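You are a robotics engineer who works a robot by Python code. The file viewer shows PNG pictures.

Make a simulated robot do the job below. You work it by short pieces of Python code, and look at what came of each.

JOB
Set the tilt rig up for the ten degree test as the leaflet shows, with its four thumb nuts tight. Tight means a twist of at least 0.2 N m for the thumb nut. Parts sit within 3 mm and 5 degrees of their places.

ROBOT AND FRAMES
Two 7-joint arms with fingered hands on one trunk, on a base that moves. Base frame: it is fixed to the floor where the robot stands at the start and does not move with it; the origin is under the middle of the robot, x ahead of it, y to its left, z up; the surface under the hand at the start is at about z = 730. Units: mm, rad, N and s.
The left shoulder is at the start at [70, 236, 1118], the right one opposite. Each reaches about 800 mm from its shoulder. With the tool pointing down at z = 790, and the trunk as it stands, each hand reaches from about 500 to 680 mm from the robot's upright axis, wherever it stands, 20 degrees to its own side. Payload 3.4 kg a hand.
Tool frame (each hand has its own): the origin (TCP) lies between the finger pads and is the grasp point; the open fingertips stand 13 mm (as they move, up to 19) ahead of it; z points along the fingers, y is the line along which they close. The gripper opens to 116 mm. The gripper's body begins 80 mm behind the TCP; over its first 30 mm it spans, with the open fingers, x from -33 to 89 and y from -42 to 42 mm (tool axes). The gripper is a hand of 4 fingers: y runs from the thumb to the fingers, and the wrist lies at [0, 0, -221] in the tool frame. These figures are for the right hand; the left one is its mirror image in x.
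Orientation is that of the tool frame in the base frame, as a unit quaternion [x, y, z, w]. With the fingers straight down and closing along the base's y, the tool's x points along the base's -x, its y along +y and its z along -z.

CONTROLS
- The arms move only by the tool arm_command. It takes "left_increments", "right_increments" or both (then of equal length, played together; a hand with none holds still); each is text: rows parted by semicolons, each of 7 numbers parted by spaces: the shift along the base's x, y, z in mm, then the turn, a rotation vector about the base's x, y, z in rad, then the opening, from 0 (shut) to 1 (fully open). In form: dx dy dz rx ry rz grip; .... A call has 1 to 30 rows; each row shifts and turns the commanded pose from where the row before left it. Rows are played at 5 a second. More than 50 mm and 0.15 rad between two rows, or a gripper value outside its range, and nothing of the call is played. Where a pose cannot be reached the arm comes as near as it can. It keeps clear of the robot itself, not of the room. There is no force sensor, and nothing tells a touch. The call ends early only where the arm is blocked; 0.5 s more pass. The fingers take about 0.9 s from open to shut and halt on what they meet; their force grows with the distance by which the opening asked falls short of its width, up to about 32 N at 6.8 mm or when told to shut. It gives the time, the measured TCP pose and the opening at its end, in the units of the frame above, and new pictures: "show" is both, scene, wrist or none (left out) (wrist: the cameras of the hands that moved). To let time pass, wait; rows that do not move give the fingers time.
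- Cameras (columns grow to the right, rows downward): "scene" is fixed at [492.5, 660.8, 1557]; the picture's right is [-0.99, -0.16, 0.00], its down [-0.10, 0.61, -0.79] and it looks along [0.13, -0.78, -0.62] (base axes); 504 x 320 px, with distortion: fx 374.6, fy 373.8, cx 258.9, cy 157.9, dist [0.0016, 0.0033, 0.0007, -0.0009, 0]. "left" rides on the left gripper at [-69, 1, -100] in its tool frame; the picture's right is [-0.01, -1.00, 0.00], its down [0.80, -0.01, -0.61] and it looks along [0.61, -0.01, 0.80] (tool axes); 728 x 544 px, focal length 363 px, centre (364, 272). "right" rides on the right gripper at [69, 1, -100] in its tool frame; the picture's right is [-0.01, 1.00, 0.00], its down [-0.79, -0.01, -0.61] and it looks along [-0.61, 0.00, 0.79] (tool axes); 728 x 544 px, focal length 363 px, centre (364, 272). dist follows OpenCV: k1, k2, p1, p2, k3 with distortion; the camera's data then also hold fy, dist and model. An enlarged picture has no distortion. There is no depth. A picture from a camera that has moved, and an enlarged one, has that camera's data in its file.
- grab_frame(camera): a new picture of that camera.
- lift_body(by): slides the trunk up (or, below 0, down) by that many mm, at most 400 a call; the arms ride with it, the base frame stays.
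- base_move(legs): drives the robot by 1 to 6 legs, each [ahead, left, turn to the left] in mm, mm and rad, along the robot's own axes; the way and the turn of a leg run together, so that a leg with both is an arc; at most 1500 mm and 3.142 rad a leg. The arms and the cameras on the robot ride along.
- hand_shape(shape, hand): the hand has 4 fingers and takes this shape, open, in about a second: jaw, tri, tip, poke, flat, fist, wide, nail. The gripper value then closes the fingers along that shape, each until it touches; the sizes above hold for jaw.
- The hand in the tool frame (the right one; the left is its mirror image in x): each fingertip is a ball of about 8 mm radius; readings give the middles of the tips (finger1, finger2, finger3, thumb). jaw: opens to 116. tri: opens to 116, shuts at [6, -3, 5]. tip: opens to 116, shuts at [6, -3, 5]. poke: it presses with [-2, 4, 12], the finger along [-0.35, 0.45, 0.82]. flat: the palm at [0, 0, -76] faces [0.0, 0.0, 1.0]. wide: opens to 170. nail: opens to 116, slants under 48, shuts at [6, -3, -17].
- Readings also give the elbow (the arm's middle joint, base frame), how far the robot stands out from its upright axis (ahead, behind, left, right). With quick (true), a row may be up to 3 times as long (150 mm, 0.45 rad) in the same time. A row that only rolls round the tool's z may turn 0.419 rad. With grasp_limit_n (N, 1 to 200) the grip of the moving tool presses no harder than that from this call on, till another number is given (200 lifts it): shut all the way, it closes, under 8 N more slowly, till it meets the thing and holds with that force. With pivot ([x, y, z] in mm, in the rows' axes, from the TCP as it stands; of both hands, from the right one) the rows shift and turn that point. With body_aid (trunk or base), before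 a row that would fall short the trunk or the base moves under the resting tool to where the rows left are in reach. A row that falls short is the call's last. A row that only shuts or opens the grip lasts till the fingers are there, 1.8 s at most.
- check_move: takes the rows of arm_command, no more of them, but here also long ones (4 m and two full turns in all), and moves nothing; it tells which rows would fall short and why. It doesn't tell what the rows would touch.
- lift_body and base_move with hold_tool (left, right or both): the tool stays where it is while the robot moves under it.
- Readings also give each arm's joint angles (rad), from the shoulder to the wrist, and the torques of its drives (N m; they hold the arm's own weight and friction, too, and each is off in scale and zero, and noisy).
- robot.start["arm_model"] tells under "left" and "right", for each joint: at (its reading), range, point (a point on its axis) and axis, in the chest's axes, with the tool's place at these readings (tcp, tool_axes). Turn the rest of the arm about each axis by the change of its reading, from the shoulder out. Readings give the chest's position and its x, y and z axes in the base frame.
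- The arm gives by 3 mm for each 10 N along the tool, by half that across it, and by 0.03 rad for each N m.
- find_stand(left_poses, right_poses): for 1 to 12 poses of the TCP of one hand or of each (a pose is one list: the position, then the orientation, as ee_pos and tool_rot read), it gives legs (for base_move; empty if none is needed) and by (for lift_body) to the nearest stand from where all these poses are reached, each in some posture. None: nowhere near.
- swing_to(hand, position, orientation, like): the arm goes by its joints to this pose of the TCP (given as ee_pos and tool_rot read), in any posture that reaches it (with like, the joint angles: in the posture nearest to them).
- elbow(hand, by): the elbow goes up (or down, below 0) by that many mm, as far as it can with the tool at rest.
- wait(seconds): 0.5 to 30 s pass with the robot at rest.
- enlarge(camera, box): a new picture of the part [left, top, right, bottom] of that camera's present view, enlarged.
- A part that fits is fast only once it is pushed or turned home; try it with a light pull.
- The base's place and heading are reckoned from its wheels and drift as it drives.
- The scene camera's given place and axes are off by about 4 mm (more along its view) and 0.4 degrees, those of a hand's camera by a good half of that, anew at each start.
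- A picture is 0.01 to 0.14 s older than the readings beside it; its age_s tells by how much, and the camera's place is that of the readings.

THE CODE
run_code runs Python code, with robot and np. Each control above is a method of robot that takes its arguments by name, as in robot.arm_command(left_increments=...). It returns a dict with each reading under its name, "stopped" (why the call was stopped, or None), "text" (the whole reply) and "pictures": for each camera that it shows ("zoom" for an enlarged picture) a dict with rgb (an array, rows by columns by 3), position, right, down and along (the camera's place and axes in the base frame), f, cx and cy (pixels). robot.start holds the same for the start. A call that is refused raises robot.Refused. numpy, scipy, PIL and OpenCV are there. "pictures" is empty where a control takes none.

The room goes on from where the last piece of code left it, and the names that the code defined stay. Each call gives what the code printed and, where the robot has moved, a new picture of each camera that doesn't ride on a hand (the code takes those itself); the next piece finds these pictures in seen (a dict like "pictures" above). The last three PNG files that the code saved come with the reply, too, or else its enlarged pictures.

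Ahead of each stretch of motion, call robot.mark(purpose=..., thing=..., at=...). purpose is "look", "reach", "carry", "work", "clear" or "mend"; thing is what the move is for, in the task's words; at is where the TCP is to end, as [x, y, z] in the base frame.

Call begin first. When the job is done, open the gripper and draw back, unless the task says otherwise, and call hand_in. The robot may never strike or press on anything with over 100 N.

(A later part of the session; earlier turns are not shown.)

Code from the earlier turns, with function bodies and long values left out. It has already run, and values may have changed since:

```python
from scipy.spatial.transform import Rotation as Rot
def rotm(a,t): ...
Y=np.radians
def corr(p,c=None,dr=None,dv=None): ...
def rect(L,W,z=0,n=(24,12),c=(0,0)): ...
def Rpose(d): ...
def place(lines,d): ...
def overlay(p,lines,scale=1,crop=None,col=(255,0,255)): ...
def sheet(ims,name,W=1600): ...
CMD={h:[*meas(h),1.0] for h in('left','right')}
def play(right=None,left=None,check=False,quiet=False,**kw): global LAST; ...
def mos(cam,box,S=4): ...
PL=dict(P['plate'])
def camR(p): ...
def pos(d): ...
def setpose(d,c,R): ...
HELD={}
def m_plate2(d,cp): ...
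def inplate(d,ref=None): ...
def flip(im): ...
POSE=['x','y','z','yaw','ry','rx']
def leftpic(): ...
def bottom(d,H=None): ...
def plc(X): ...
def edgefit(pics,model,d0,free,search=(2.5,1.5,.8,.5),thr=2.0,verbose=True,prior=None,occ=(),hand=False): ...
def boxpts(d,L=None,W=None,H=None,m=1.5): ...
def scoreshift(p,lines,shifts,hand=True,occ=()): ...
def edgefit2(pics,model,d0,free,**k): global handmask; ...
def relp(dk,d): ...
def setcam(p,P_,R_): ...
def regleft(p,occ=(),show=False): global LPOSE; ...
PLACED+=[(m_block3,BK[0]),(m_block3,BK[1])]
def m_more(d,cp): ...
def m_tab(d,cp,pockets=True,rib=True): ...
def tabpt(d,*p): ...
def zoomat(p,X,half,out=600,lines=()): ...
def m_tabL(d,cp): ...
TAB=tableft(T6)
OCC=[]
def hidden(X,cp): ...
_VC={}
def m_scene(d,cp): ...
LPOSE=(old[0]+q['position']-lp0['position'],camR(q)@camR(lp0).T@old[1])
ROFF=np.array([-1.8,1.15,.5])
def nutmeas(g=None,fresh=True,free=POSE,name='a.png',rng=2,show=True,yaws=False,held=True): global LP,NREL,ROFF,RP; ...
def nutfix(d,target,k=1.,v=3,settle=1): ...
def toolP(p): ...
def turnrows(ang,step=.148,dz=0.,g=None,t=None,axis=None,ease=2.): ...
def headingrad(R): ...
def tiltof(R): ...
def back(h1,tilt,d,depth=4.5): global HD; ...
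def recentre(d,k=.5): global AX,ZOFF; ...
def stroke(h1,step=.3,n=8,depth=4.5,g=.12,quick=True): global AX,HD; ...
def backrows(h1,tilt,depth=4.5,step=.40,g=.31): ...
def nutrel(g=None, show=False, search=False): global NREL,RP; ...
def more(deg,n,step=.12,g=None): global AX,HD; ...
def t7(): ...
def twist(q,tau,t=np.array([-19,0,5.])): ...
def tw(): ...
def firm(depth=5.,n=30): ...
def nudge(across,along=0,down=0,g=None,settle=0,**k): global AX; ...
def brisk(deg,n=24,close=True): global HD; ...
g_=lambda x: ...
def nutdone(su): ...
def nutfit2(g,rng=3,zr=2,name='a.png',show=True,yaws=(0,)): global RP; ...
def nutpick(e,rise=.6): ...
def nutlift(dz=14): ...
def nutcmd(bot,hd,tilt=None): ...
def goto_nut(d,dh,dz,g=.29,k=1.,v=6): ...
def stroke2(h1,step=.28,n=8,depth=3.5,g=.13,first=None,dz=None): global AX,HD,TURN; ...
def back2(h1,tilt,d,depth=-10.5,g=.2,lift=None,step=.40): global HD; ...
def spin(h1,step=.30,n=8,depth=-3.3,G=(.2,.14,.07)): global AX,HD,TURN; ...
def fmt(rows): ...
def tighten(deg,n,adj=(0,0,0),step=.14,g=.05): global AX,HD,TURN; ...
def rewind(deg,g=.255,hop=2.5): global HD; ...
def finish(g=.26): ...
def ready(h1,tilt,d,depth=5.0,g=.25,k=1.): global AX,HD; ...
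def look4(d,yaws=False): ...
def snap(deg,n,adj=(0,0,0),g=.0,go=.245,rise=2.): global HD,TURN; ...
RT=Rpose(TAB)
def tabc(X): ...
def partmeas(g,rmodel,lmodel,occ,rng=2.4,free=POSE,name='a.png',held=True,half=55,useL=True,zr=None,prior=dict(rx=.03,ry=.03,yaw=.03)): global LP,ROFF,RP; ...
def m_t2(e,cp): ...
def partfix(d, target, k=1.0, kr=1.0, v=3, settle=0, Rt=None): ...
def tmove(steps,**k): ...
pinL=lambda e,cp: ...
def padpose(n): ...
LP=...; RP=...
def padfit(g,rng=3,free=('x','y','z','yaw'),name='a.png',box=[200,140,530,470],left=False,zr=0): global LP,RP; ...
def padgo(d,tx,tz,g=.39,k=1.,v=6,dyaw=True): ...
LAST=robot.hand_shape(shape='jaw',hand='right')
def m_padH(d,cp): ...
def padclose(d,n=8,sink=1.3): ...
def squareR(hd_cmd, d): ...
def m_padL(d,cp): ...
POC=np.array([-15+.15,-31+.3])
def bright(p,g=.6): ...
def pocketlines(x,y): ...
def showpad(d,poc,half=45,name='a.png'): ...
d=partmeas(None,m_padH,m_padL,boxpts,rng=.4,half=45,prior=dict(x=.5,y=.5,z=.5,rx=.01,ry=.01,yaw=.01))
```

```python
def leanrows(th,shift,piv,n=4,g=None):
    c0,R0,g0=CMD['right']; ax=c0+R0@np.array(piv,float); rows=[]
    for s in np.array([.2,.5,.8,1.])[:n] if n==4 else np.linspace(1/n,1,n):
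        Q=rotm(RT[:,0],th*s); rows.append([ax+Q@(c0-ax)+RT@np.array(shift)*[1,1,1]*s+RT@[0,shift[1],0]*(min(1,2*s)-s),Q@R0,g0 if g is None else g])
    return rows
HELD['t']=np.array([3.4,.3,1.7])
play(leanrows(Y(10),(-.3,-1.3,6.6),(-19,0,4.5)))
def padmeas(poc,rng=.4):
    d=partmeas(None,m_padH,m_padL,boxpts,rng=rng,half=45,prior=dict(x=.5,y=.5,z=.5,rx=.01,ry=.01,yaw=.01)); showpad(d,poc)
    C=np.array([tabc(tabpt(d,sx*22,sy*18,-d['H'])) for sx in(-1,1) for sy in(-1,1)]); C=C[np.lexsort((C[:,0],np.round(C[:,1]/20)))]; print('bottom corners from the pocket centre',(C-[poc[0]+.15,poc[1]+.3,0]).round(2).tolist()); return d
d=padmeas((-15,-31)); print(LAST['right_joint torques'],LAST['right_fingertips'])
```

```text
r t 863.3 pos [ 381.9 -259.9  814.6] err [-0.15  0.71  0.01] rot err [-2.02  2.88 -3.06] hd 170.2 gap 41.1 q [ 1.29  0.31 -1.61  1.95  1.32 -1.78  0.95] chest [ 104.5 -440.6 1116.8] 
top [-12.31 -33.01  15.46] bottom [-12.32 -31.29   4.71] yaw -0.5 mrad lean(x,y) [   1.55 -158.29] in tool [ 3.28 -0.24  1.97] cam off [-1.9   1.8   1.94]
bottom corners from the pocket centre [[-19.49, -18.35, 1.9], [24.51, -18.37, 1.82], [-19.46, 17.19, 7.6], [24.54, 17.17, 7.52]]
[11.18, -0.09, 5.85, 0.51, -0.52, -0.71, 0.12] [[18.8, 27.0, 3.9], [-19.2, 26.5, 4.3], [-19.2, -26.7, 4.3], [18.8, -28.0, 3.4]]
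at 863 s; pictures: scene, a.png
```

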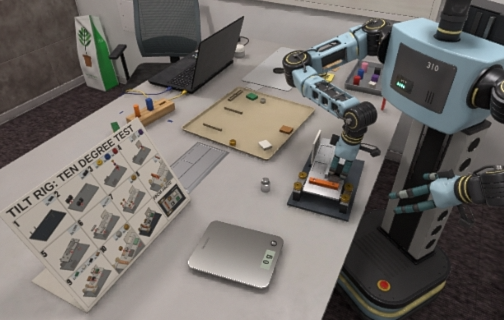

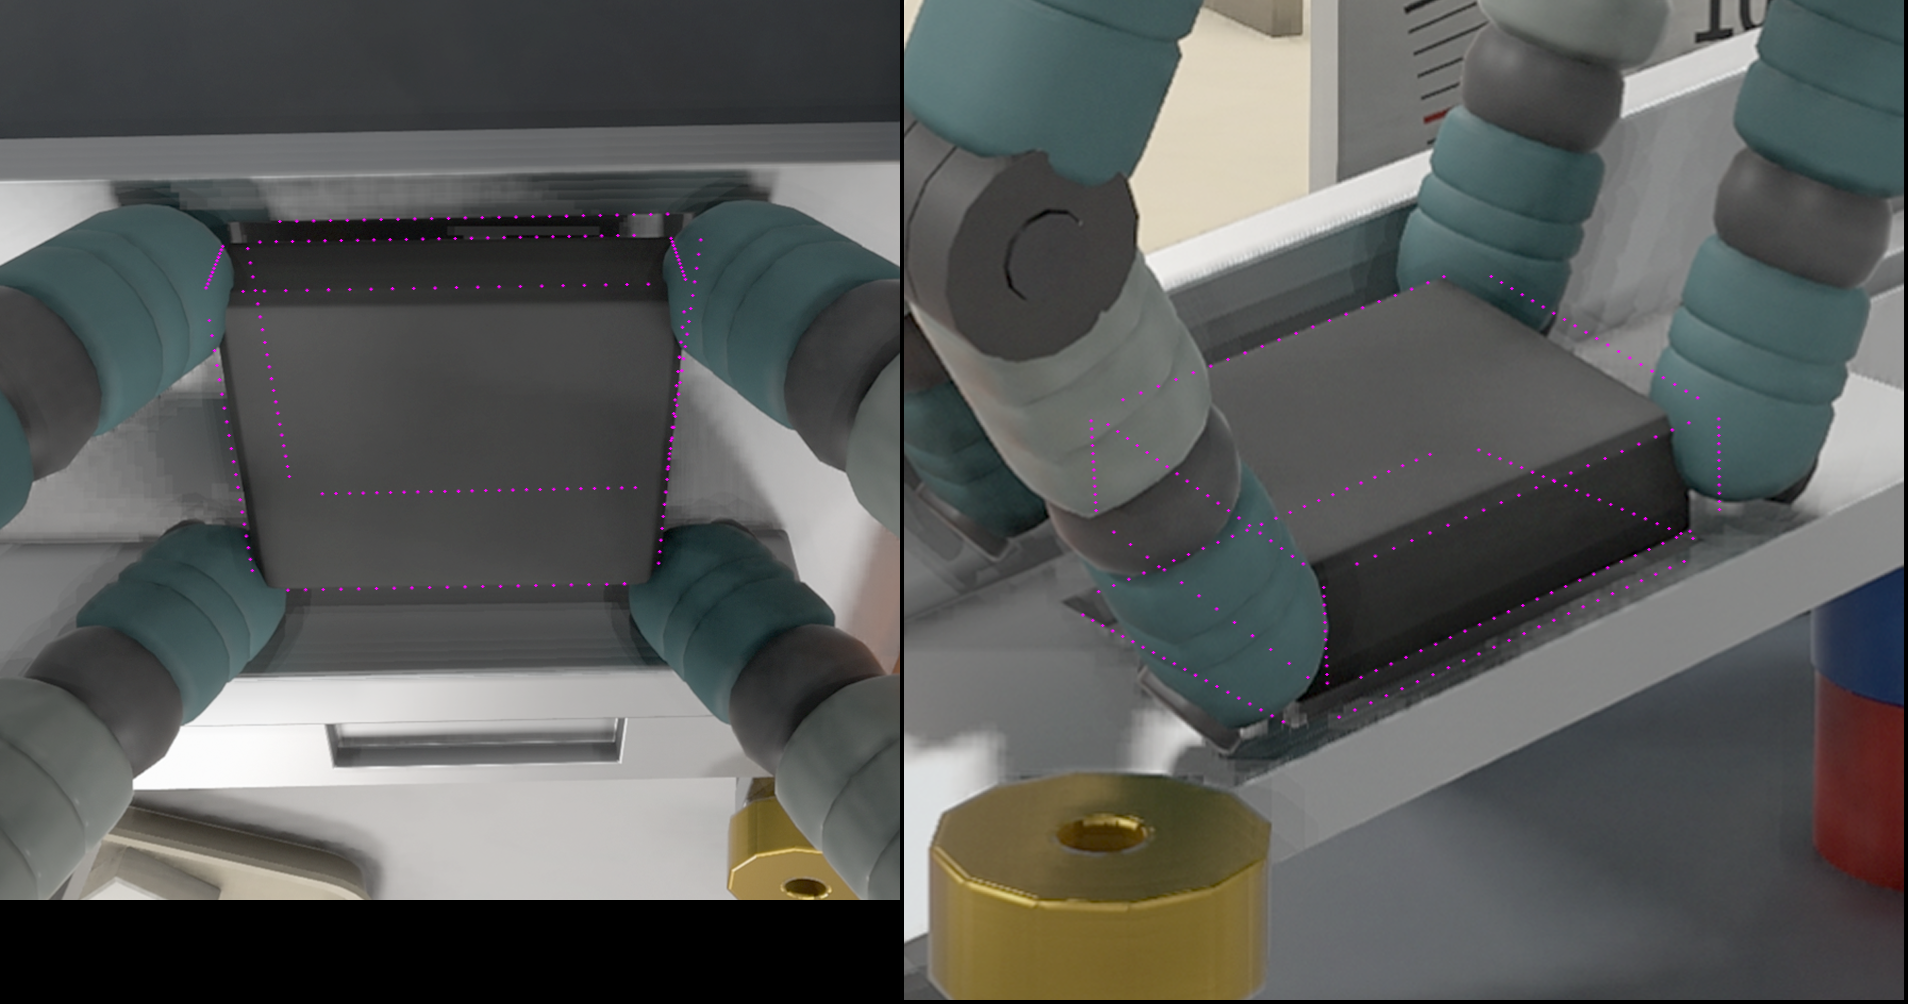

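```python
def heldmeas(poc,rmodel=None,lmodel=None,fresh=True,rng=4,wl=1.,occf=boxpts,refit=True,show=True):
    global RP,LP,ROFF
    rmodel=rmodel or m_padH; lmodel=lmodel or m_padL
    if fresh: RP=mos('right',[0,0,728,500],3); LP=leftpic()
    RP.pop('dv',None); p_,R_=toolP(RP); dr=setpose(HELD['d'],p_+R_@HELD['t'],R_@HELD['Rc'])
    if refit:
        dr=edgefit([RP],rmodel,dr,POSE,thr=1,search=(.8,.6,.4),hand=True,verbose=False,prior=dict(x=.6,y=.6,z=.4,rx=.006,ry=.006,yaw=.01)); HELD.update(t=R_.T@(pos(dr)-p_),Rc=R_.T@Rpose(dr))
    regleft(LP,occ=[occf(dr)]); cr=corr(RP)['position']; cl=corr(LP)['position']
    G=np.array([[a,b_,c_] for a in np.arange(-rng,rng+.01,.4) for b_ in np.arange(-rng,rng+.01,.4) for c_ in np.arange(-rng*.8,rng*.8+.01,.4)])
    sR=scoreshift(RP,m_scene(PL,cr),-G,occ=[occf(dr)]); sL=scoreshift(LP,lmodel(dr,cl),G)*wl if wl else 0
    s=G[(sR+sL-.1*(G**2).sum(1)).argmax()]
    def mj(e,cp):
        if np.linalg.norm(cp-cr)>1: return lmodel(e,cp)
        T=Rpose(dr)@Rpose(e).T; rf=e.get('ref',e); T0=Rpose(dr)@Rpose(rf).T
        return [(l-pos(e))@T.T+pos(dr) for l in m_scene(PL,T0.T@(cp-pos(dr))+pos(rf))]
    RP['occ']=[occf(dr)]; LP['occ']=[]
    d=edgefit2([RP,LP] if wl else [RP],mj,setpose(dr,pos(dr)+s,Rpose(dr)),POSE,thr=1,search=(.8,.6,.4),prior=dict(x=1.5,y=1.5,z=1.5,yaw=.004,rx=.004,ry=.004))
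    q=corr(RP); T=Rpose(d)@Rpose(dr).T; setcam(RP,pos(d)+T@(q['position']-pos(dr)),T@camR(q)); ROFF=pos(d)-pos(dr)
    e=Rot.from_matrix(RT.T@Rpose(d)).as_euler('ZYX'); zn=RT.T@Rpose(d)[:,2]
    print('shift',ROFF,'bottom',tabc(bottom(d)),'yaw %.1f'%(((e[0]+np.pi/4)%(np.pi/2)-np.pi/4)*1e3),'lean',zn[:2]*1e3,'in tool',HELD['t'])
    if poc is not None:
        C=np.array([tabc(tabpt(d,sx*22,sy*18,-d['H'])) for sx in(-1,1) for sy in(-1,1)]); C=C[np.lexsort((C[:,0],np.round(C[:,1]/20)))]; print('bottom corners from the pocket centre',(C-[poc[0]+.15,poc[1]+.3,0]).round(2).tolist())
        if show: showpad(d,poc)
    return d
d=heldmeas((-15,-31),fresh=False)
```

```text
{'x': 376.71, 'y': -259.71, 'z': 814.2, 'yaw': 1.3757, 'ry': 0.1713, 'rx': -0.1579} n 413 in 296 med 0.125
shift [-2.19  1.83  1.88] bottom [-12.03 -31.29   4.64] yaw -3.1 lean [  -3.12 -156.14] in tool [ 3.18 -0.28  2.17]
bottom corners from the pocket centre [[-19.23, -18.3, 1.77], [24.77, -18.44, 1.89], [-19.13, 17.26, 7.39], [24.87, 17.12, 7.51]]
at 863 s; pictures: a.png
```

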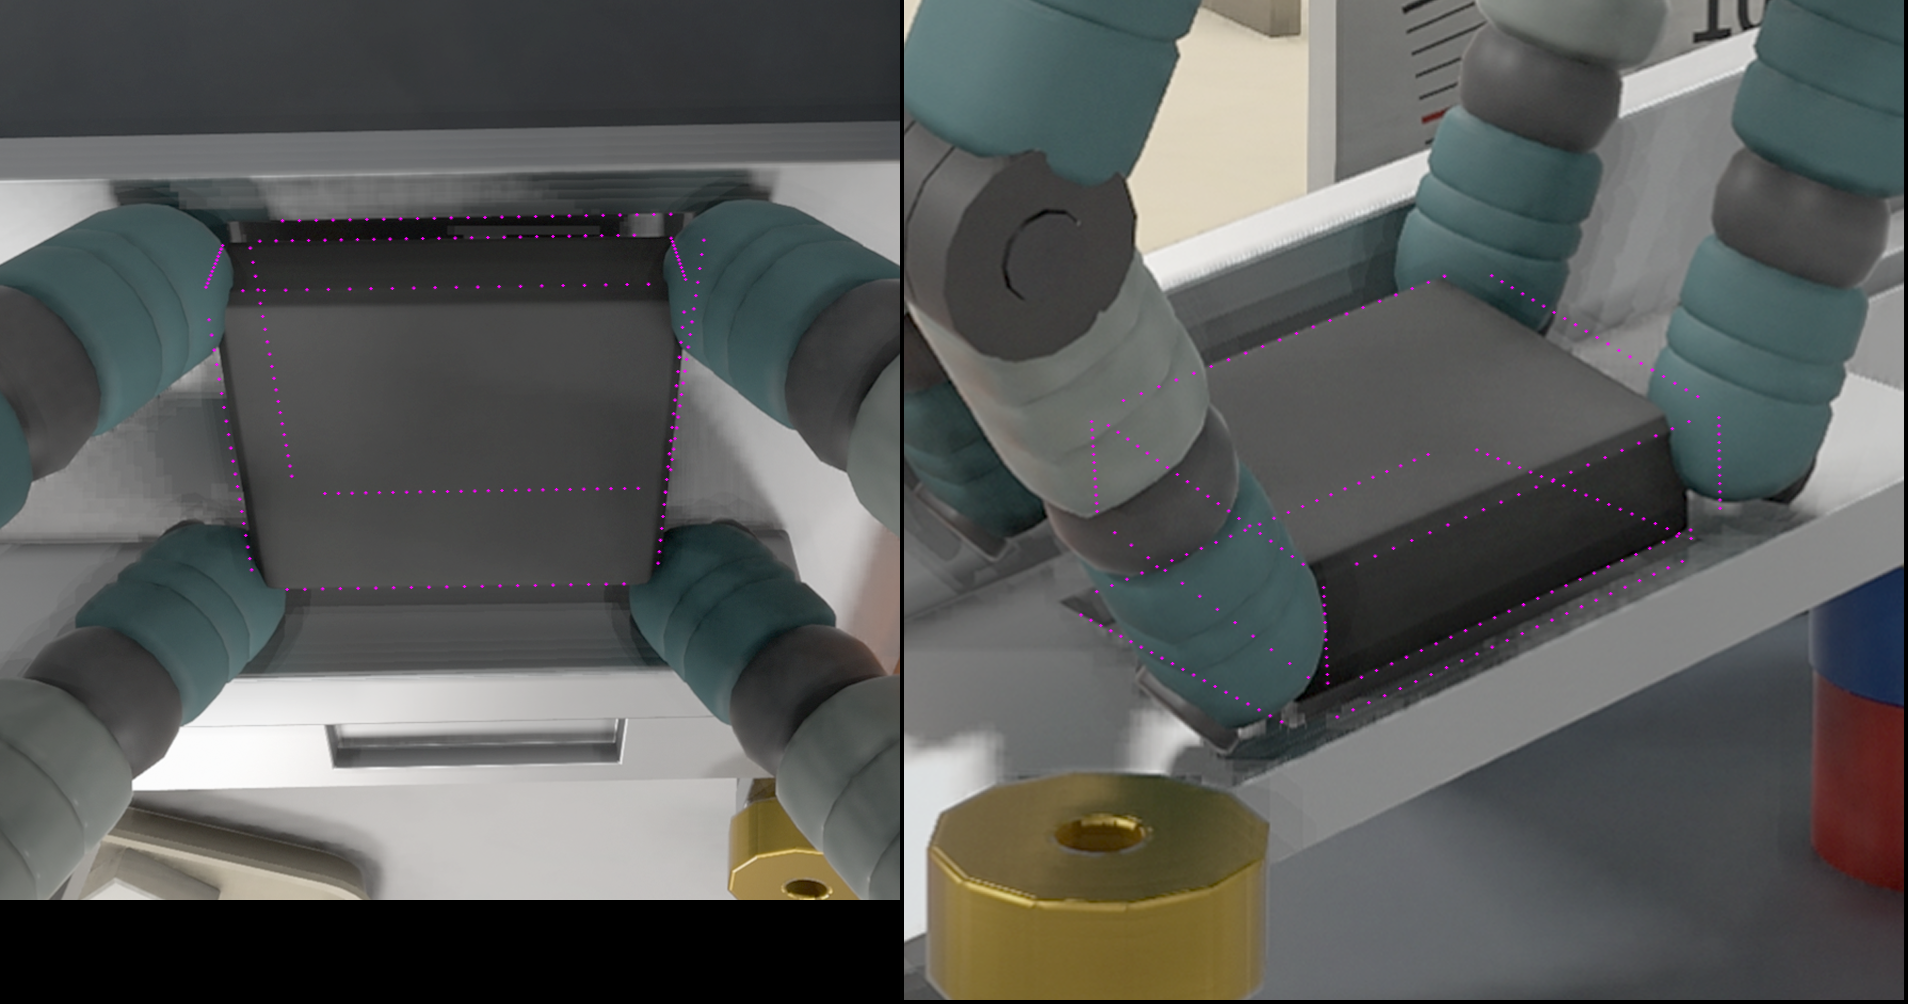

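```python
d=heldmeas((-15,-31),fresh=False,rng=6.4,wl=2.)
sheet([overlay(bright(RP),m_scene(PL,corr(RP)['position']),.85)],'b.png',1990)
```

```text
{'x': 376.8, 'y': -259.76, 'z': 814.11, 'yaw': 1.3744, 'ry': 0.1706, 'rx': -0.1575} n 415 in 297 med 0.132
shift [-2.19  1.84  1.91] bottom [-12.02 -31.21   4.55] yaw -4.3 lean [  -2.58 -155.54] in tool [ 3.11 -0.3   2.3 ]
bottom corners from the pocket centre [[-19.24, -18.19, 1.71], [24.76, -18.38, 1.79], [-19.1, 17.37, 7.31], [24.9, 17.18, 7.39]]
at 863 s; pictures: a.png, b.png
```

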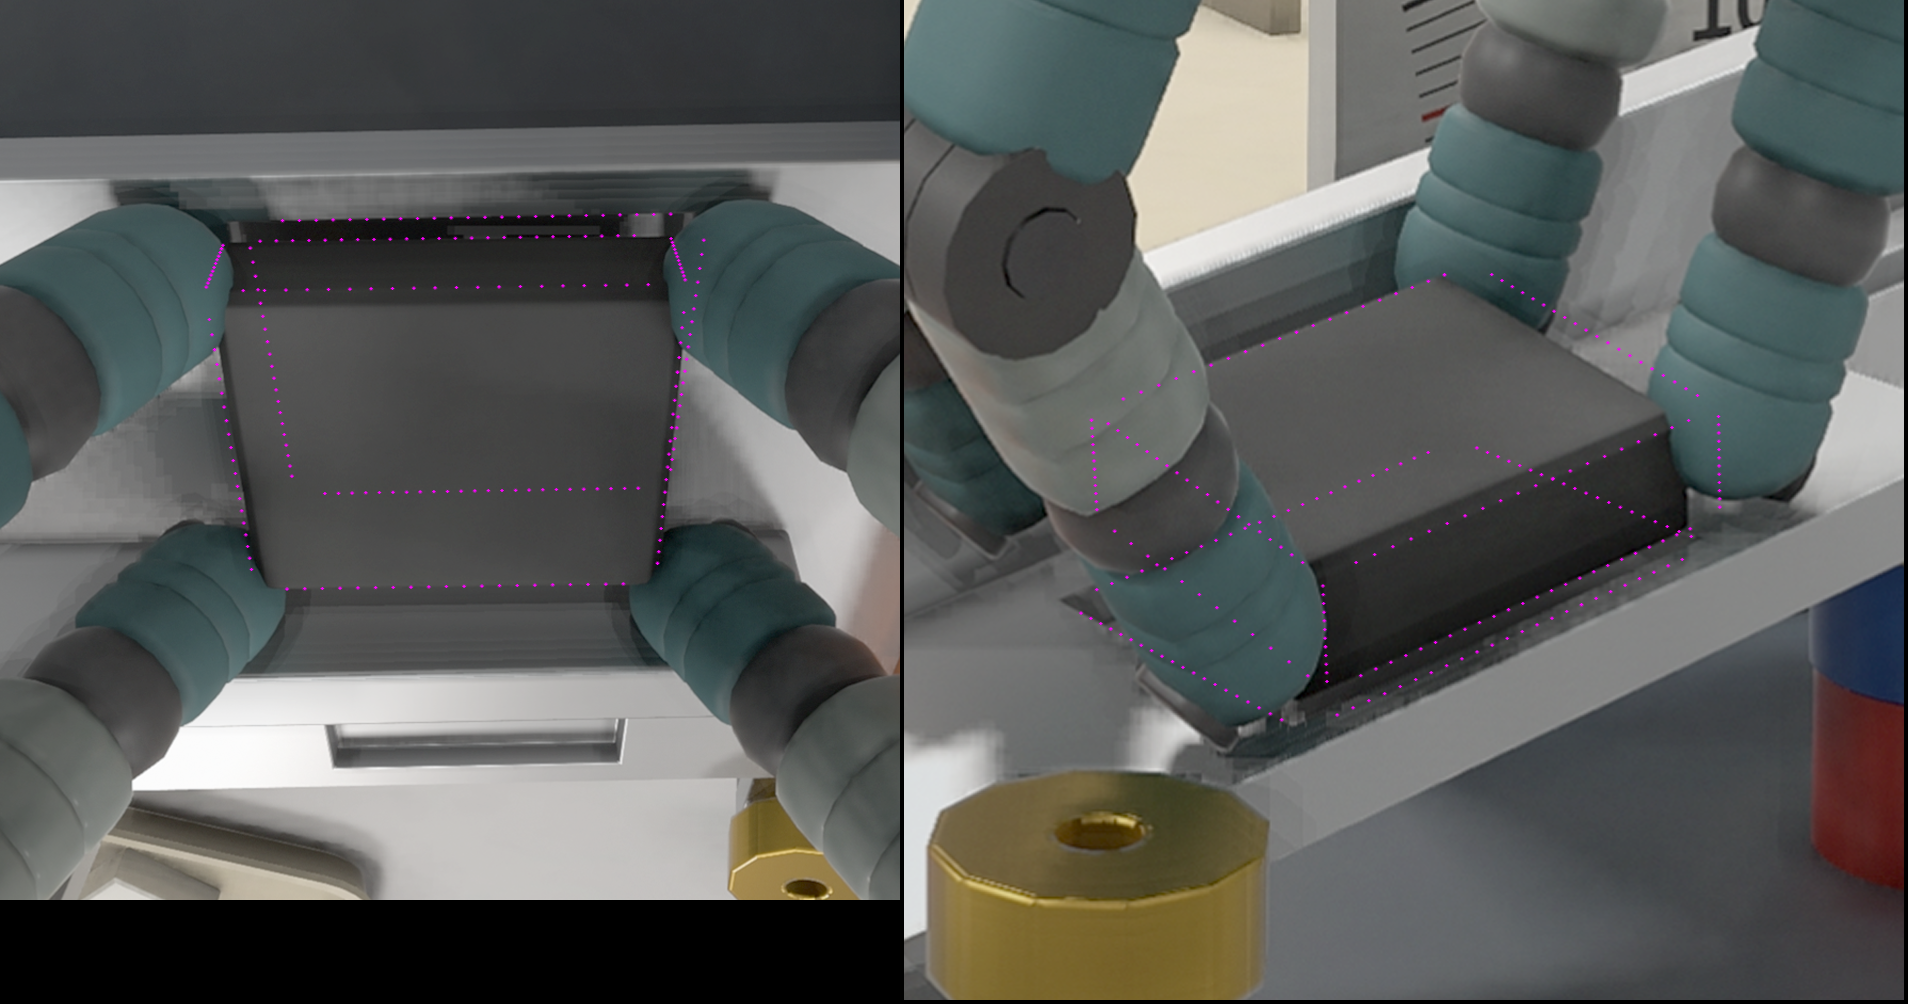

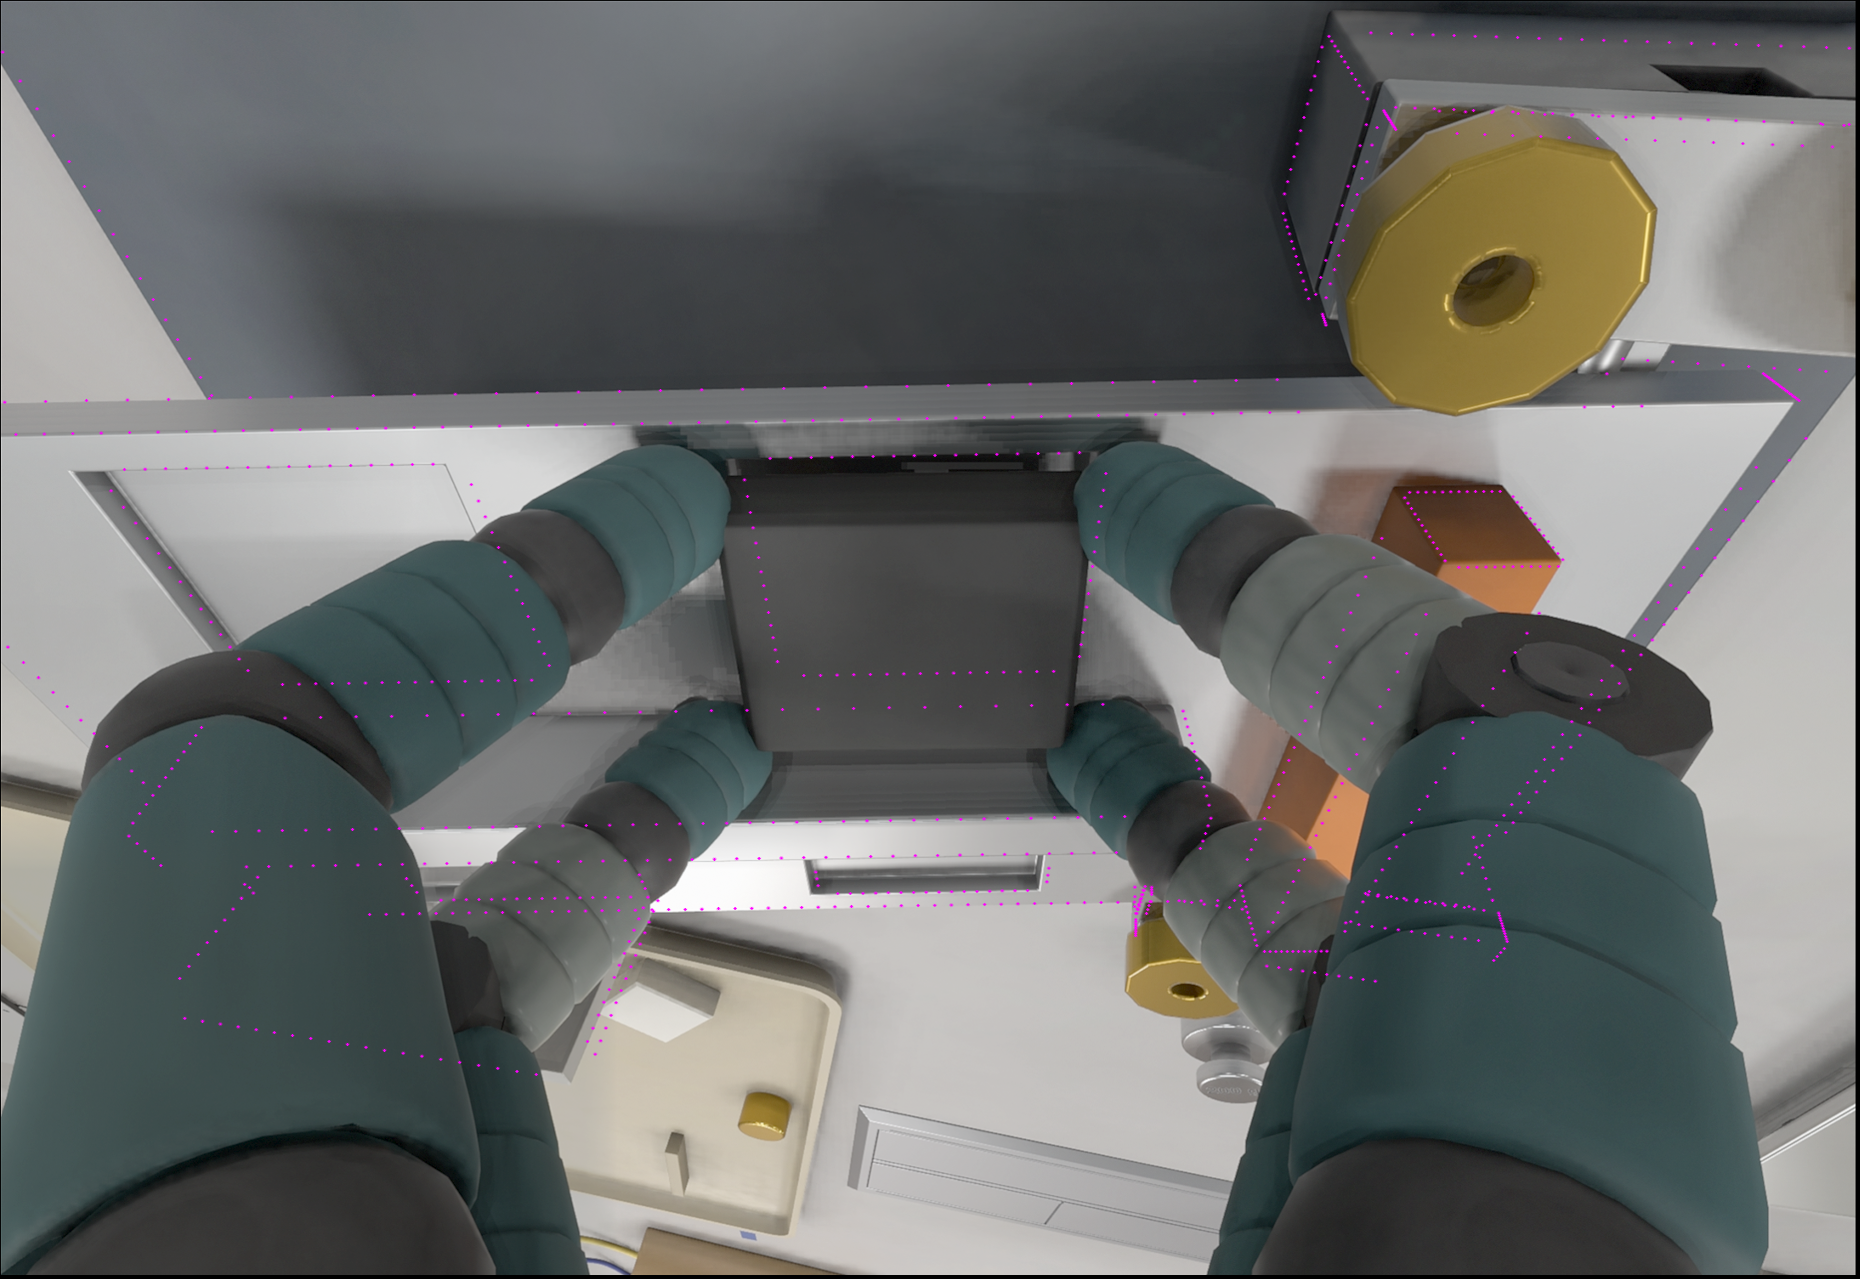

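```python
def m_tonly(d,cp):
    rf=d.get('ref',d); L=[]
    for m,dk in PLACED[3:4]+PLACED[6:]: L+=m(dict(relp(dk,d),ref=relp(dk,rf)),cp)
    key=('t',tuple(np.round(cp,6)),tuple(round(rf[k],9) for k in POSE),len(PLACED),len(OCC))
    if key not in _VC:
        L0=L if rf is d else sum([m(dict(relp(dk,rf),ref=relp(dk,rf)),cp) for m,dk in PLACED[3:4]+PLACED[6:]],[]); _VC[key]=[~hidden(l,cp) for l in L0]
    return [l[m] for l,m in zip(L,_VC[key]) if m.sum()>2]
def regtab(p,occ,base=None,dxs=np.arange(-3,3.1,1.),verbose=True):
    p.pop('dv',None); q0=corr(p); base=ROFF if base is None else base; res=[]
    Gy=np.array([RT@[0,b_,c_] for b_ in np.arange(-3,3.01,.4) for c_ in np.arange(-3,3.01,.6)])
    for dx in dxs:
        setcam(p,q0['position']+base+RT[:,0]*dx,camR(q0)); q=corr(p)
        s=Gy[(scoreshift(p,m_tonly(PL,q['position']),Gy,occ=occ)-.3*(Gy**2).sum(1)).argmax()]; setcam(p,q['position']-s,camR(q))
        for srch in((1,.7),(.5,.4)):
            e=edgefit([p],m_tonly,PL,POSE,search=srch,thr=.6,prior=dict(x=2,y=2,z=2,yaw=.008,rx=.008,ry=.008),verbose=False,occ=list(occ),hand=True)
            T=Rpose(PL)@Rpose(e).T; q=corr(p); setcam(p,pos(PL)+T@(q['position']-pos(e)),T@camR(q))
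        q=corr(p); res.append((scoreshift(p,m_tonly(PL,q['position']),[np.zeros(3)],occ=occ)[0],q['position'].copy(),camR(q),p['dv'].copy()))
        if verbose: print(dx,'%.1f'%res[-1][0],RT.T@p['dv'][:3],p['dv'][3:]*1e3)
    b_=max(res,key=lambda r:r[0]); setcam(p,b_[1],b_[2]); return b_[3]
RP.pop('dv',None); dv=regtab(RP,[boxpts(d)]); p_,R_=toolP(RP); d=setpose(d,p_+R_@HELD['t'],R_@HELD['Rc']); print(tabc(bottom(d)))
showpad(d,(-15,-31)); sheet([overlay(bright(RP),m_scene(PL,corr(RP)['position']),.85)],'b.png',1990)
```

```text
-3.0 569.7 [-2.96 -1.89  2.5 ] [ 5.74  3.86 -3.98]
-2.0 633.9 [-1.99 -2.    1.25] [ 5.12 -1.85 -2.58]
-1.0 634.9 [-1.98 -2.    1.25] [ 5.19 -1.84 -2.57]
0.0 626.6 [-1.   -1.81  3.07] [ 6.12  6.49 -5.15]
1.0 604.8 [-1.76 -2.02  3.44] [-2.55  8.78 -6.9 ]
2.0 542.3 [ 0.07 -2.07  0.86] [-4.03 -2.77 -6.73]
3.0 537.9 [ 0.64 -2.11  1.61] [-2.77 -0.22 -6.73]
[-13.28 -30.65   3.71]
at 863 s; pictures: a.png, b.png
```

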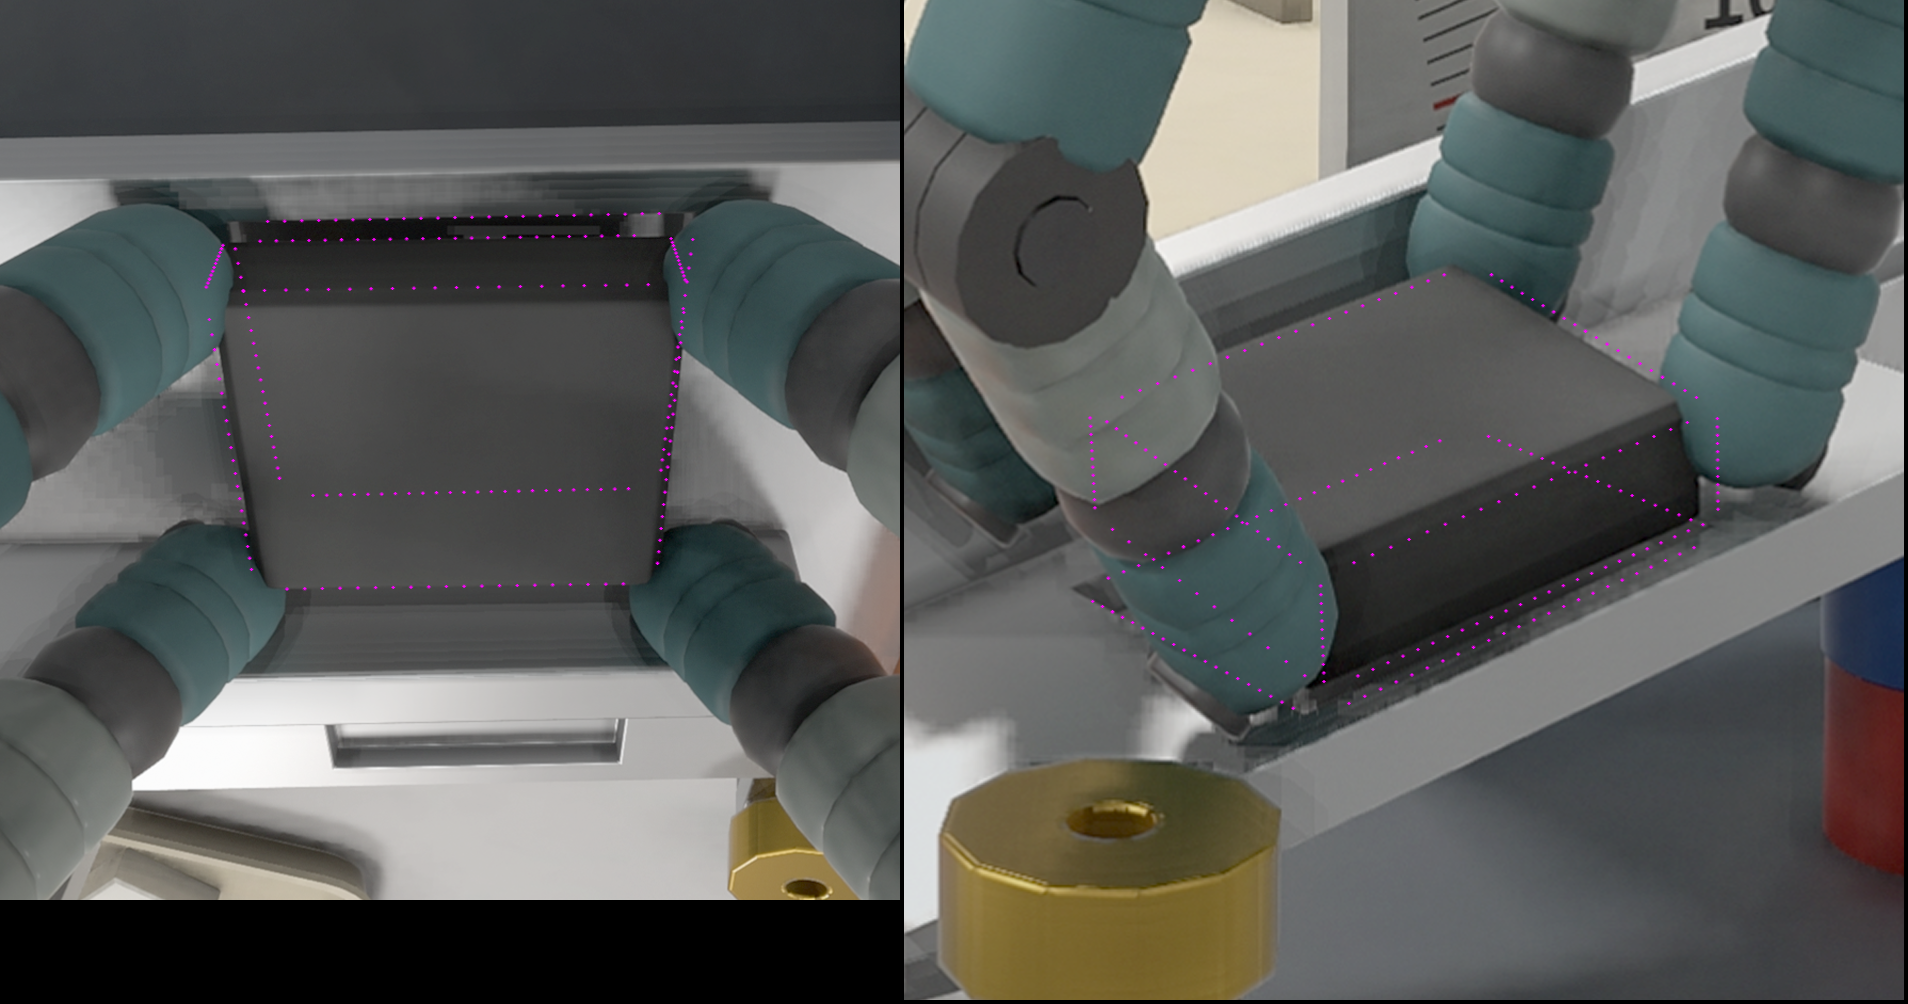

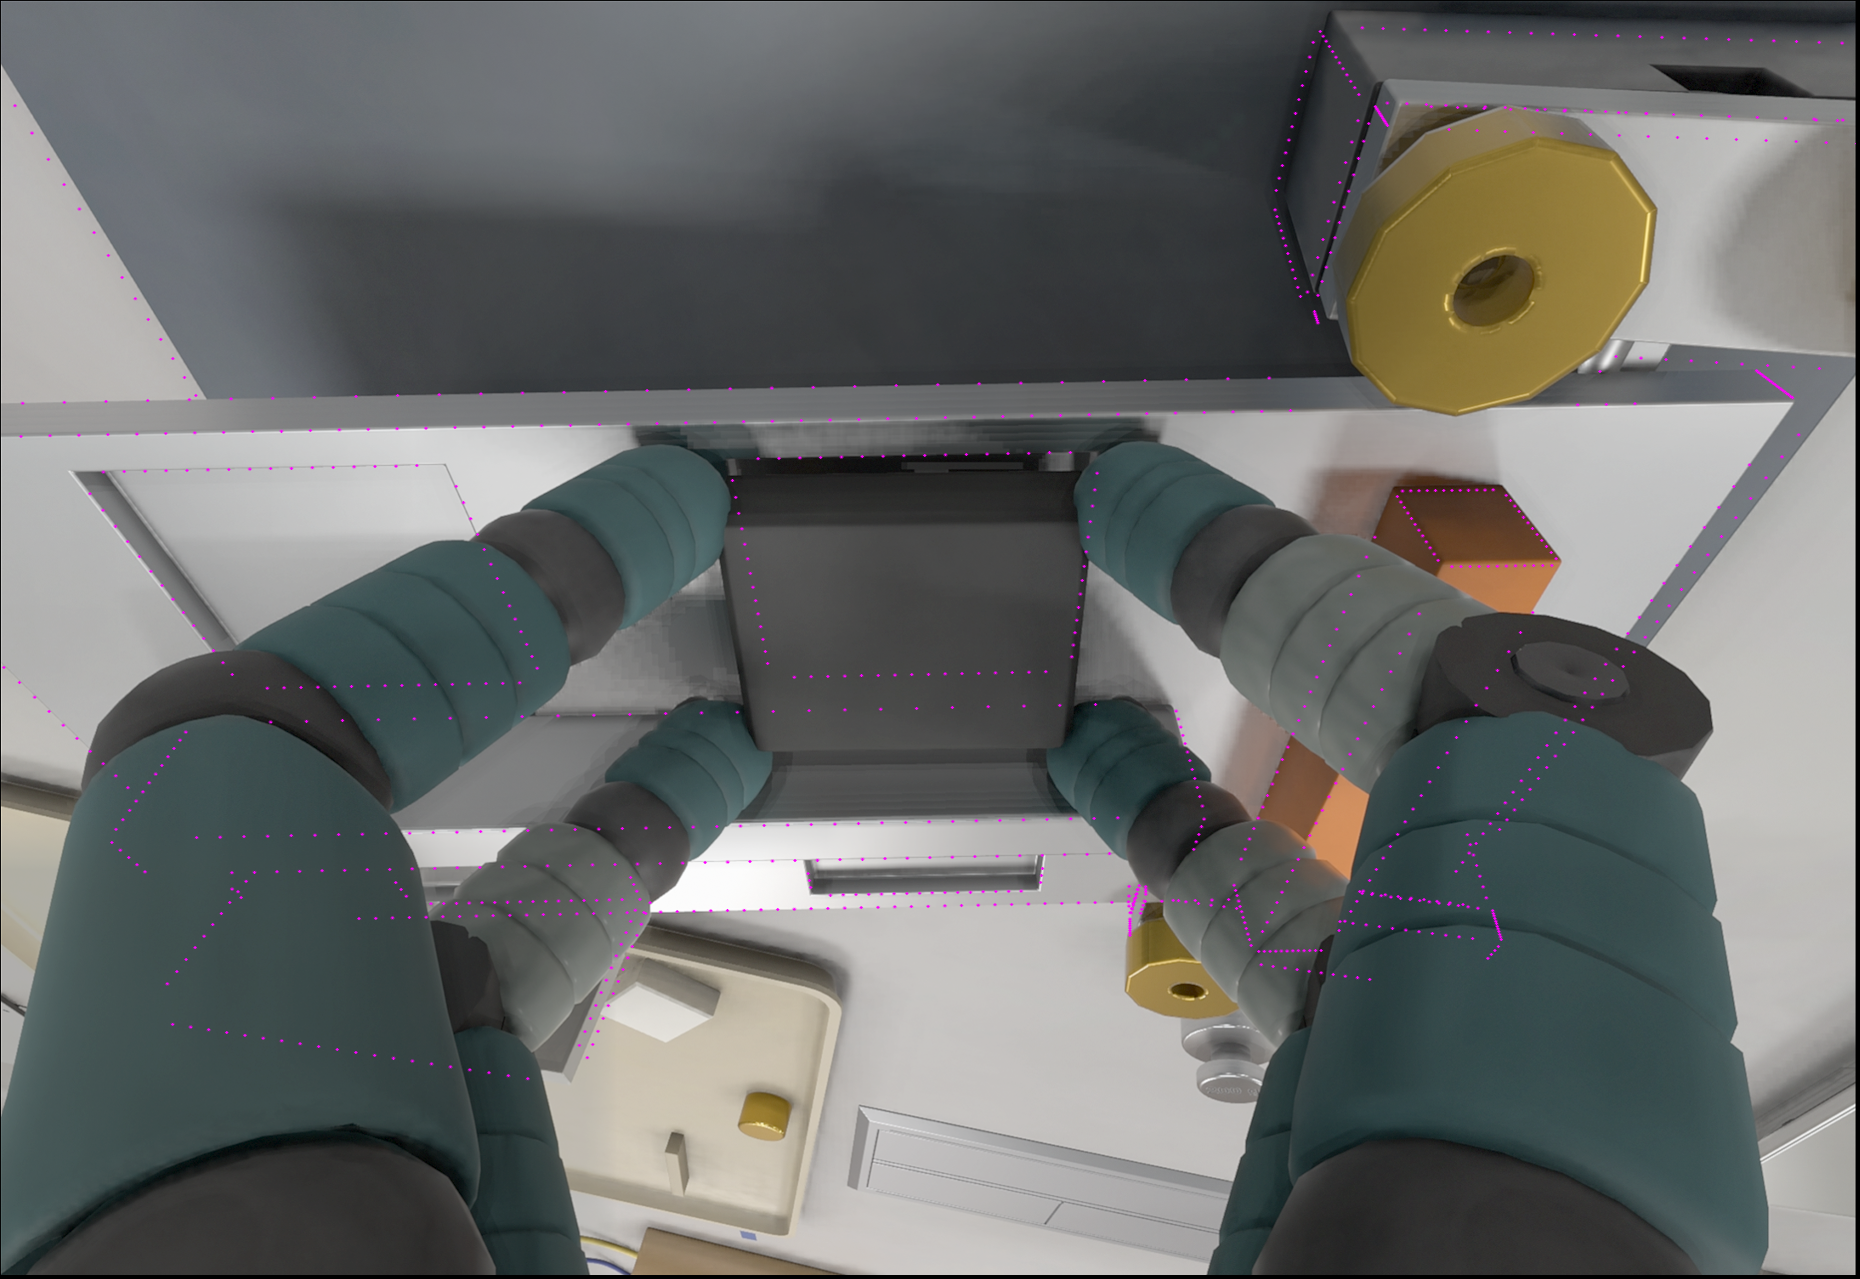

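```python
def m_fixed(d,cp):
    rf=d.get('ref',d); f=lambda e:m_plate2(e,cp)+m_more(e,cp)+sum([m(dict(relp(dk,e),ref=relp(dk,rf)),cp) for m,dk in PLACED[:3]+PLACED[4:6]],[])
    key=('f',tuple(np.round(cp,6)),tuple(round(rf[k],9) for k in POSE),len(PLACED),len(OCC)); L=f(d)
    if key not in _VC: _VC[key]=[~hidden(l,cp) for l in (L if rf is d else f(rf))]
    return [l[m] for l,m in zip(L,_VC[key]) if m.sum()>2]
def regfix(p,occ,rng=3):
    q=corr(p); G=np.array([[a,b_,c_] for a in np.arange(-rng,rng+.01,.4) for b_ in np.arange(-rng,rng+.01,.4) for c_ in np.arange(-rng,rng+.01,.8)])
    s=G[(scoreshift(p,m_fixed(PL,q['position']),G,occ=occ)-.15*(G**2).sum(1)).argmax()]; setcam(p,q['position']-s,camR(q))
    for srch in((1,.7),(.6,.5)):
        e=edgefit([p],m_fixed,PL,POSE,search=srch,thr=1,prior=dict(x=1.5,y=1.5,z=1.5,yaw=.004,rx=.004,ry=.004),verbose=True,occ=list(occ),hand=True)
        T=Rpose(PL)@Rpose(e).T; q=corr(p); setcam(p,pos(PL)+T@(q['position']-pos(e)),T@camR(q))
oc=[boxpts(d)]; LP2=dict(LP); setcam(LP2,*LPOSE); regfix(LP2,oc,1.6); print(corr(LP2)['position'])
RP2=dict(RP); regfix(RP2,oc,3.6); print(RP2['dv'])
cr=corr(RP2)['position']; m3=lambda e,cp: m_tab(e,cp) if np.linalg.norm(cp-cr)<1 else m_tabL(e,cp)
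G=np.array([RT@[a,b_,0] for a in np.arange(-2,2.01,.3) for b_ in np.arange(-4,4.01,.3)]); s=G[(scoreshift(RP2,m3(TAB,cr),G,occ=oc)+scoreshift(LP2,m3(TAB,corr(LP2)['position']),G,occ=oc)).argmax()]
RP2['occ']=oc; LP2['occ']=oc
T3=edgefit2([RP2,LP2],m3,setpose(TAB,pos(TAB)+s,RT),POSE,thr=1,search=(1,.7,.5),prior=dict(z=.5,rx=.003,ry=.003))
print('shift in table axes',tabc(pos(T3)),'old',*inplate(TAB),'new',*inplate(T3)); print('axle',plc(tabpt(T3,-100,0,-12)),'high end',plc(tabpt(T3,120,0,0)))
sheet([flip(overlay(LP2,m_fixed(PL,corr(LP2)['position'])+m_tabL(T3,corr(LP2)['position']),.9))],'a.png',1990); sheet([overlay(bright(RP2),m_fixed(PL,cr)+m_tab(T3,cr),.85)],'b.png',1990)
```

```text
{'x': 425.24, 'y': -185.92, 'z': 741.99, 'yaw': -1.7716, 'ry': -0.0001, 'rx': 0.0012} n 538 in 341 med 0.111
{'x': 425.07, 'y': -185.82, 'z': 742.12, 'yaw': -1.7726, 'ry': -0.0009, 'rx': 0.0007} n 493 in 376 med 0.081
[123.05  15.92 925.73]
{'x': 424.98, 'y': -185.38, 'z': 741.83, 'yaw': -1.7733, 'ry': 0.0074, 'rx': 0.002} n 169 in 122 med 0.079
{'x': 424.7, 'y': -185.73, 'z': 742.41, 'yaw': -1.7723, 'ry': 0.0003, 'rx': 0.0007} n 161 in 129 med 0.051
[ 0.93  2.21  0.92 -0.    0.    0.  ]
{'x': 408.41, 'y': -281.33, 'z': 801.13, 'yaw': -1.7598, 'ry': -0.1722, 'rx': -0.0004} n 560 in 382 med 0.106
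shift in table axes [ 0.7   2.24 -0.06] old [96.32  0.85 58.74] [   8.51 -168.64    0.62] new [97.    3.09 58.79] [  11.51 -172.16   -0.43]
axle [ 0.54  1.97 29.84] high end [215.22   4.45  79.35]
at 863 s; pictures: a.png, b.png
```

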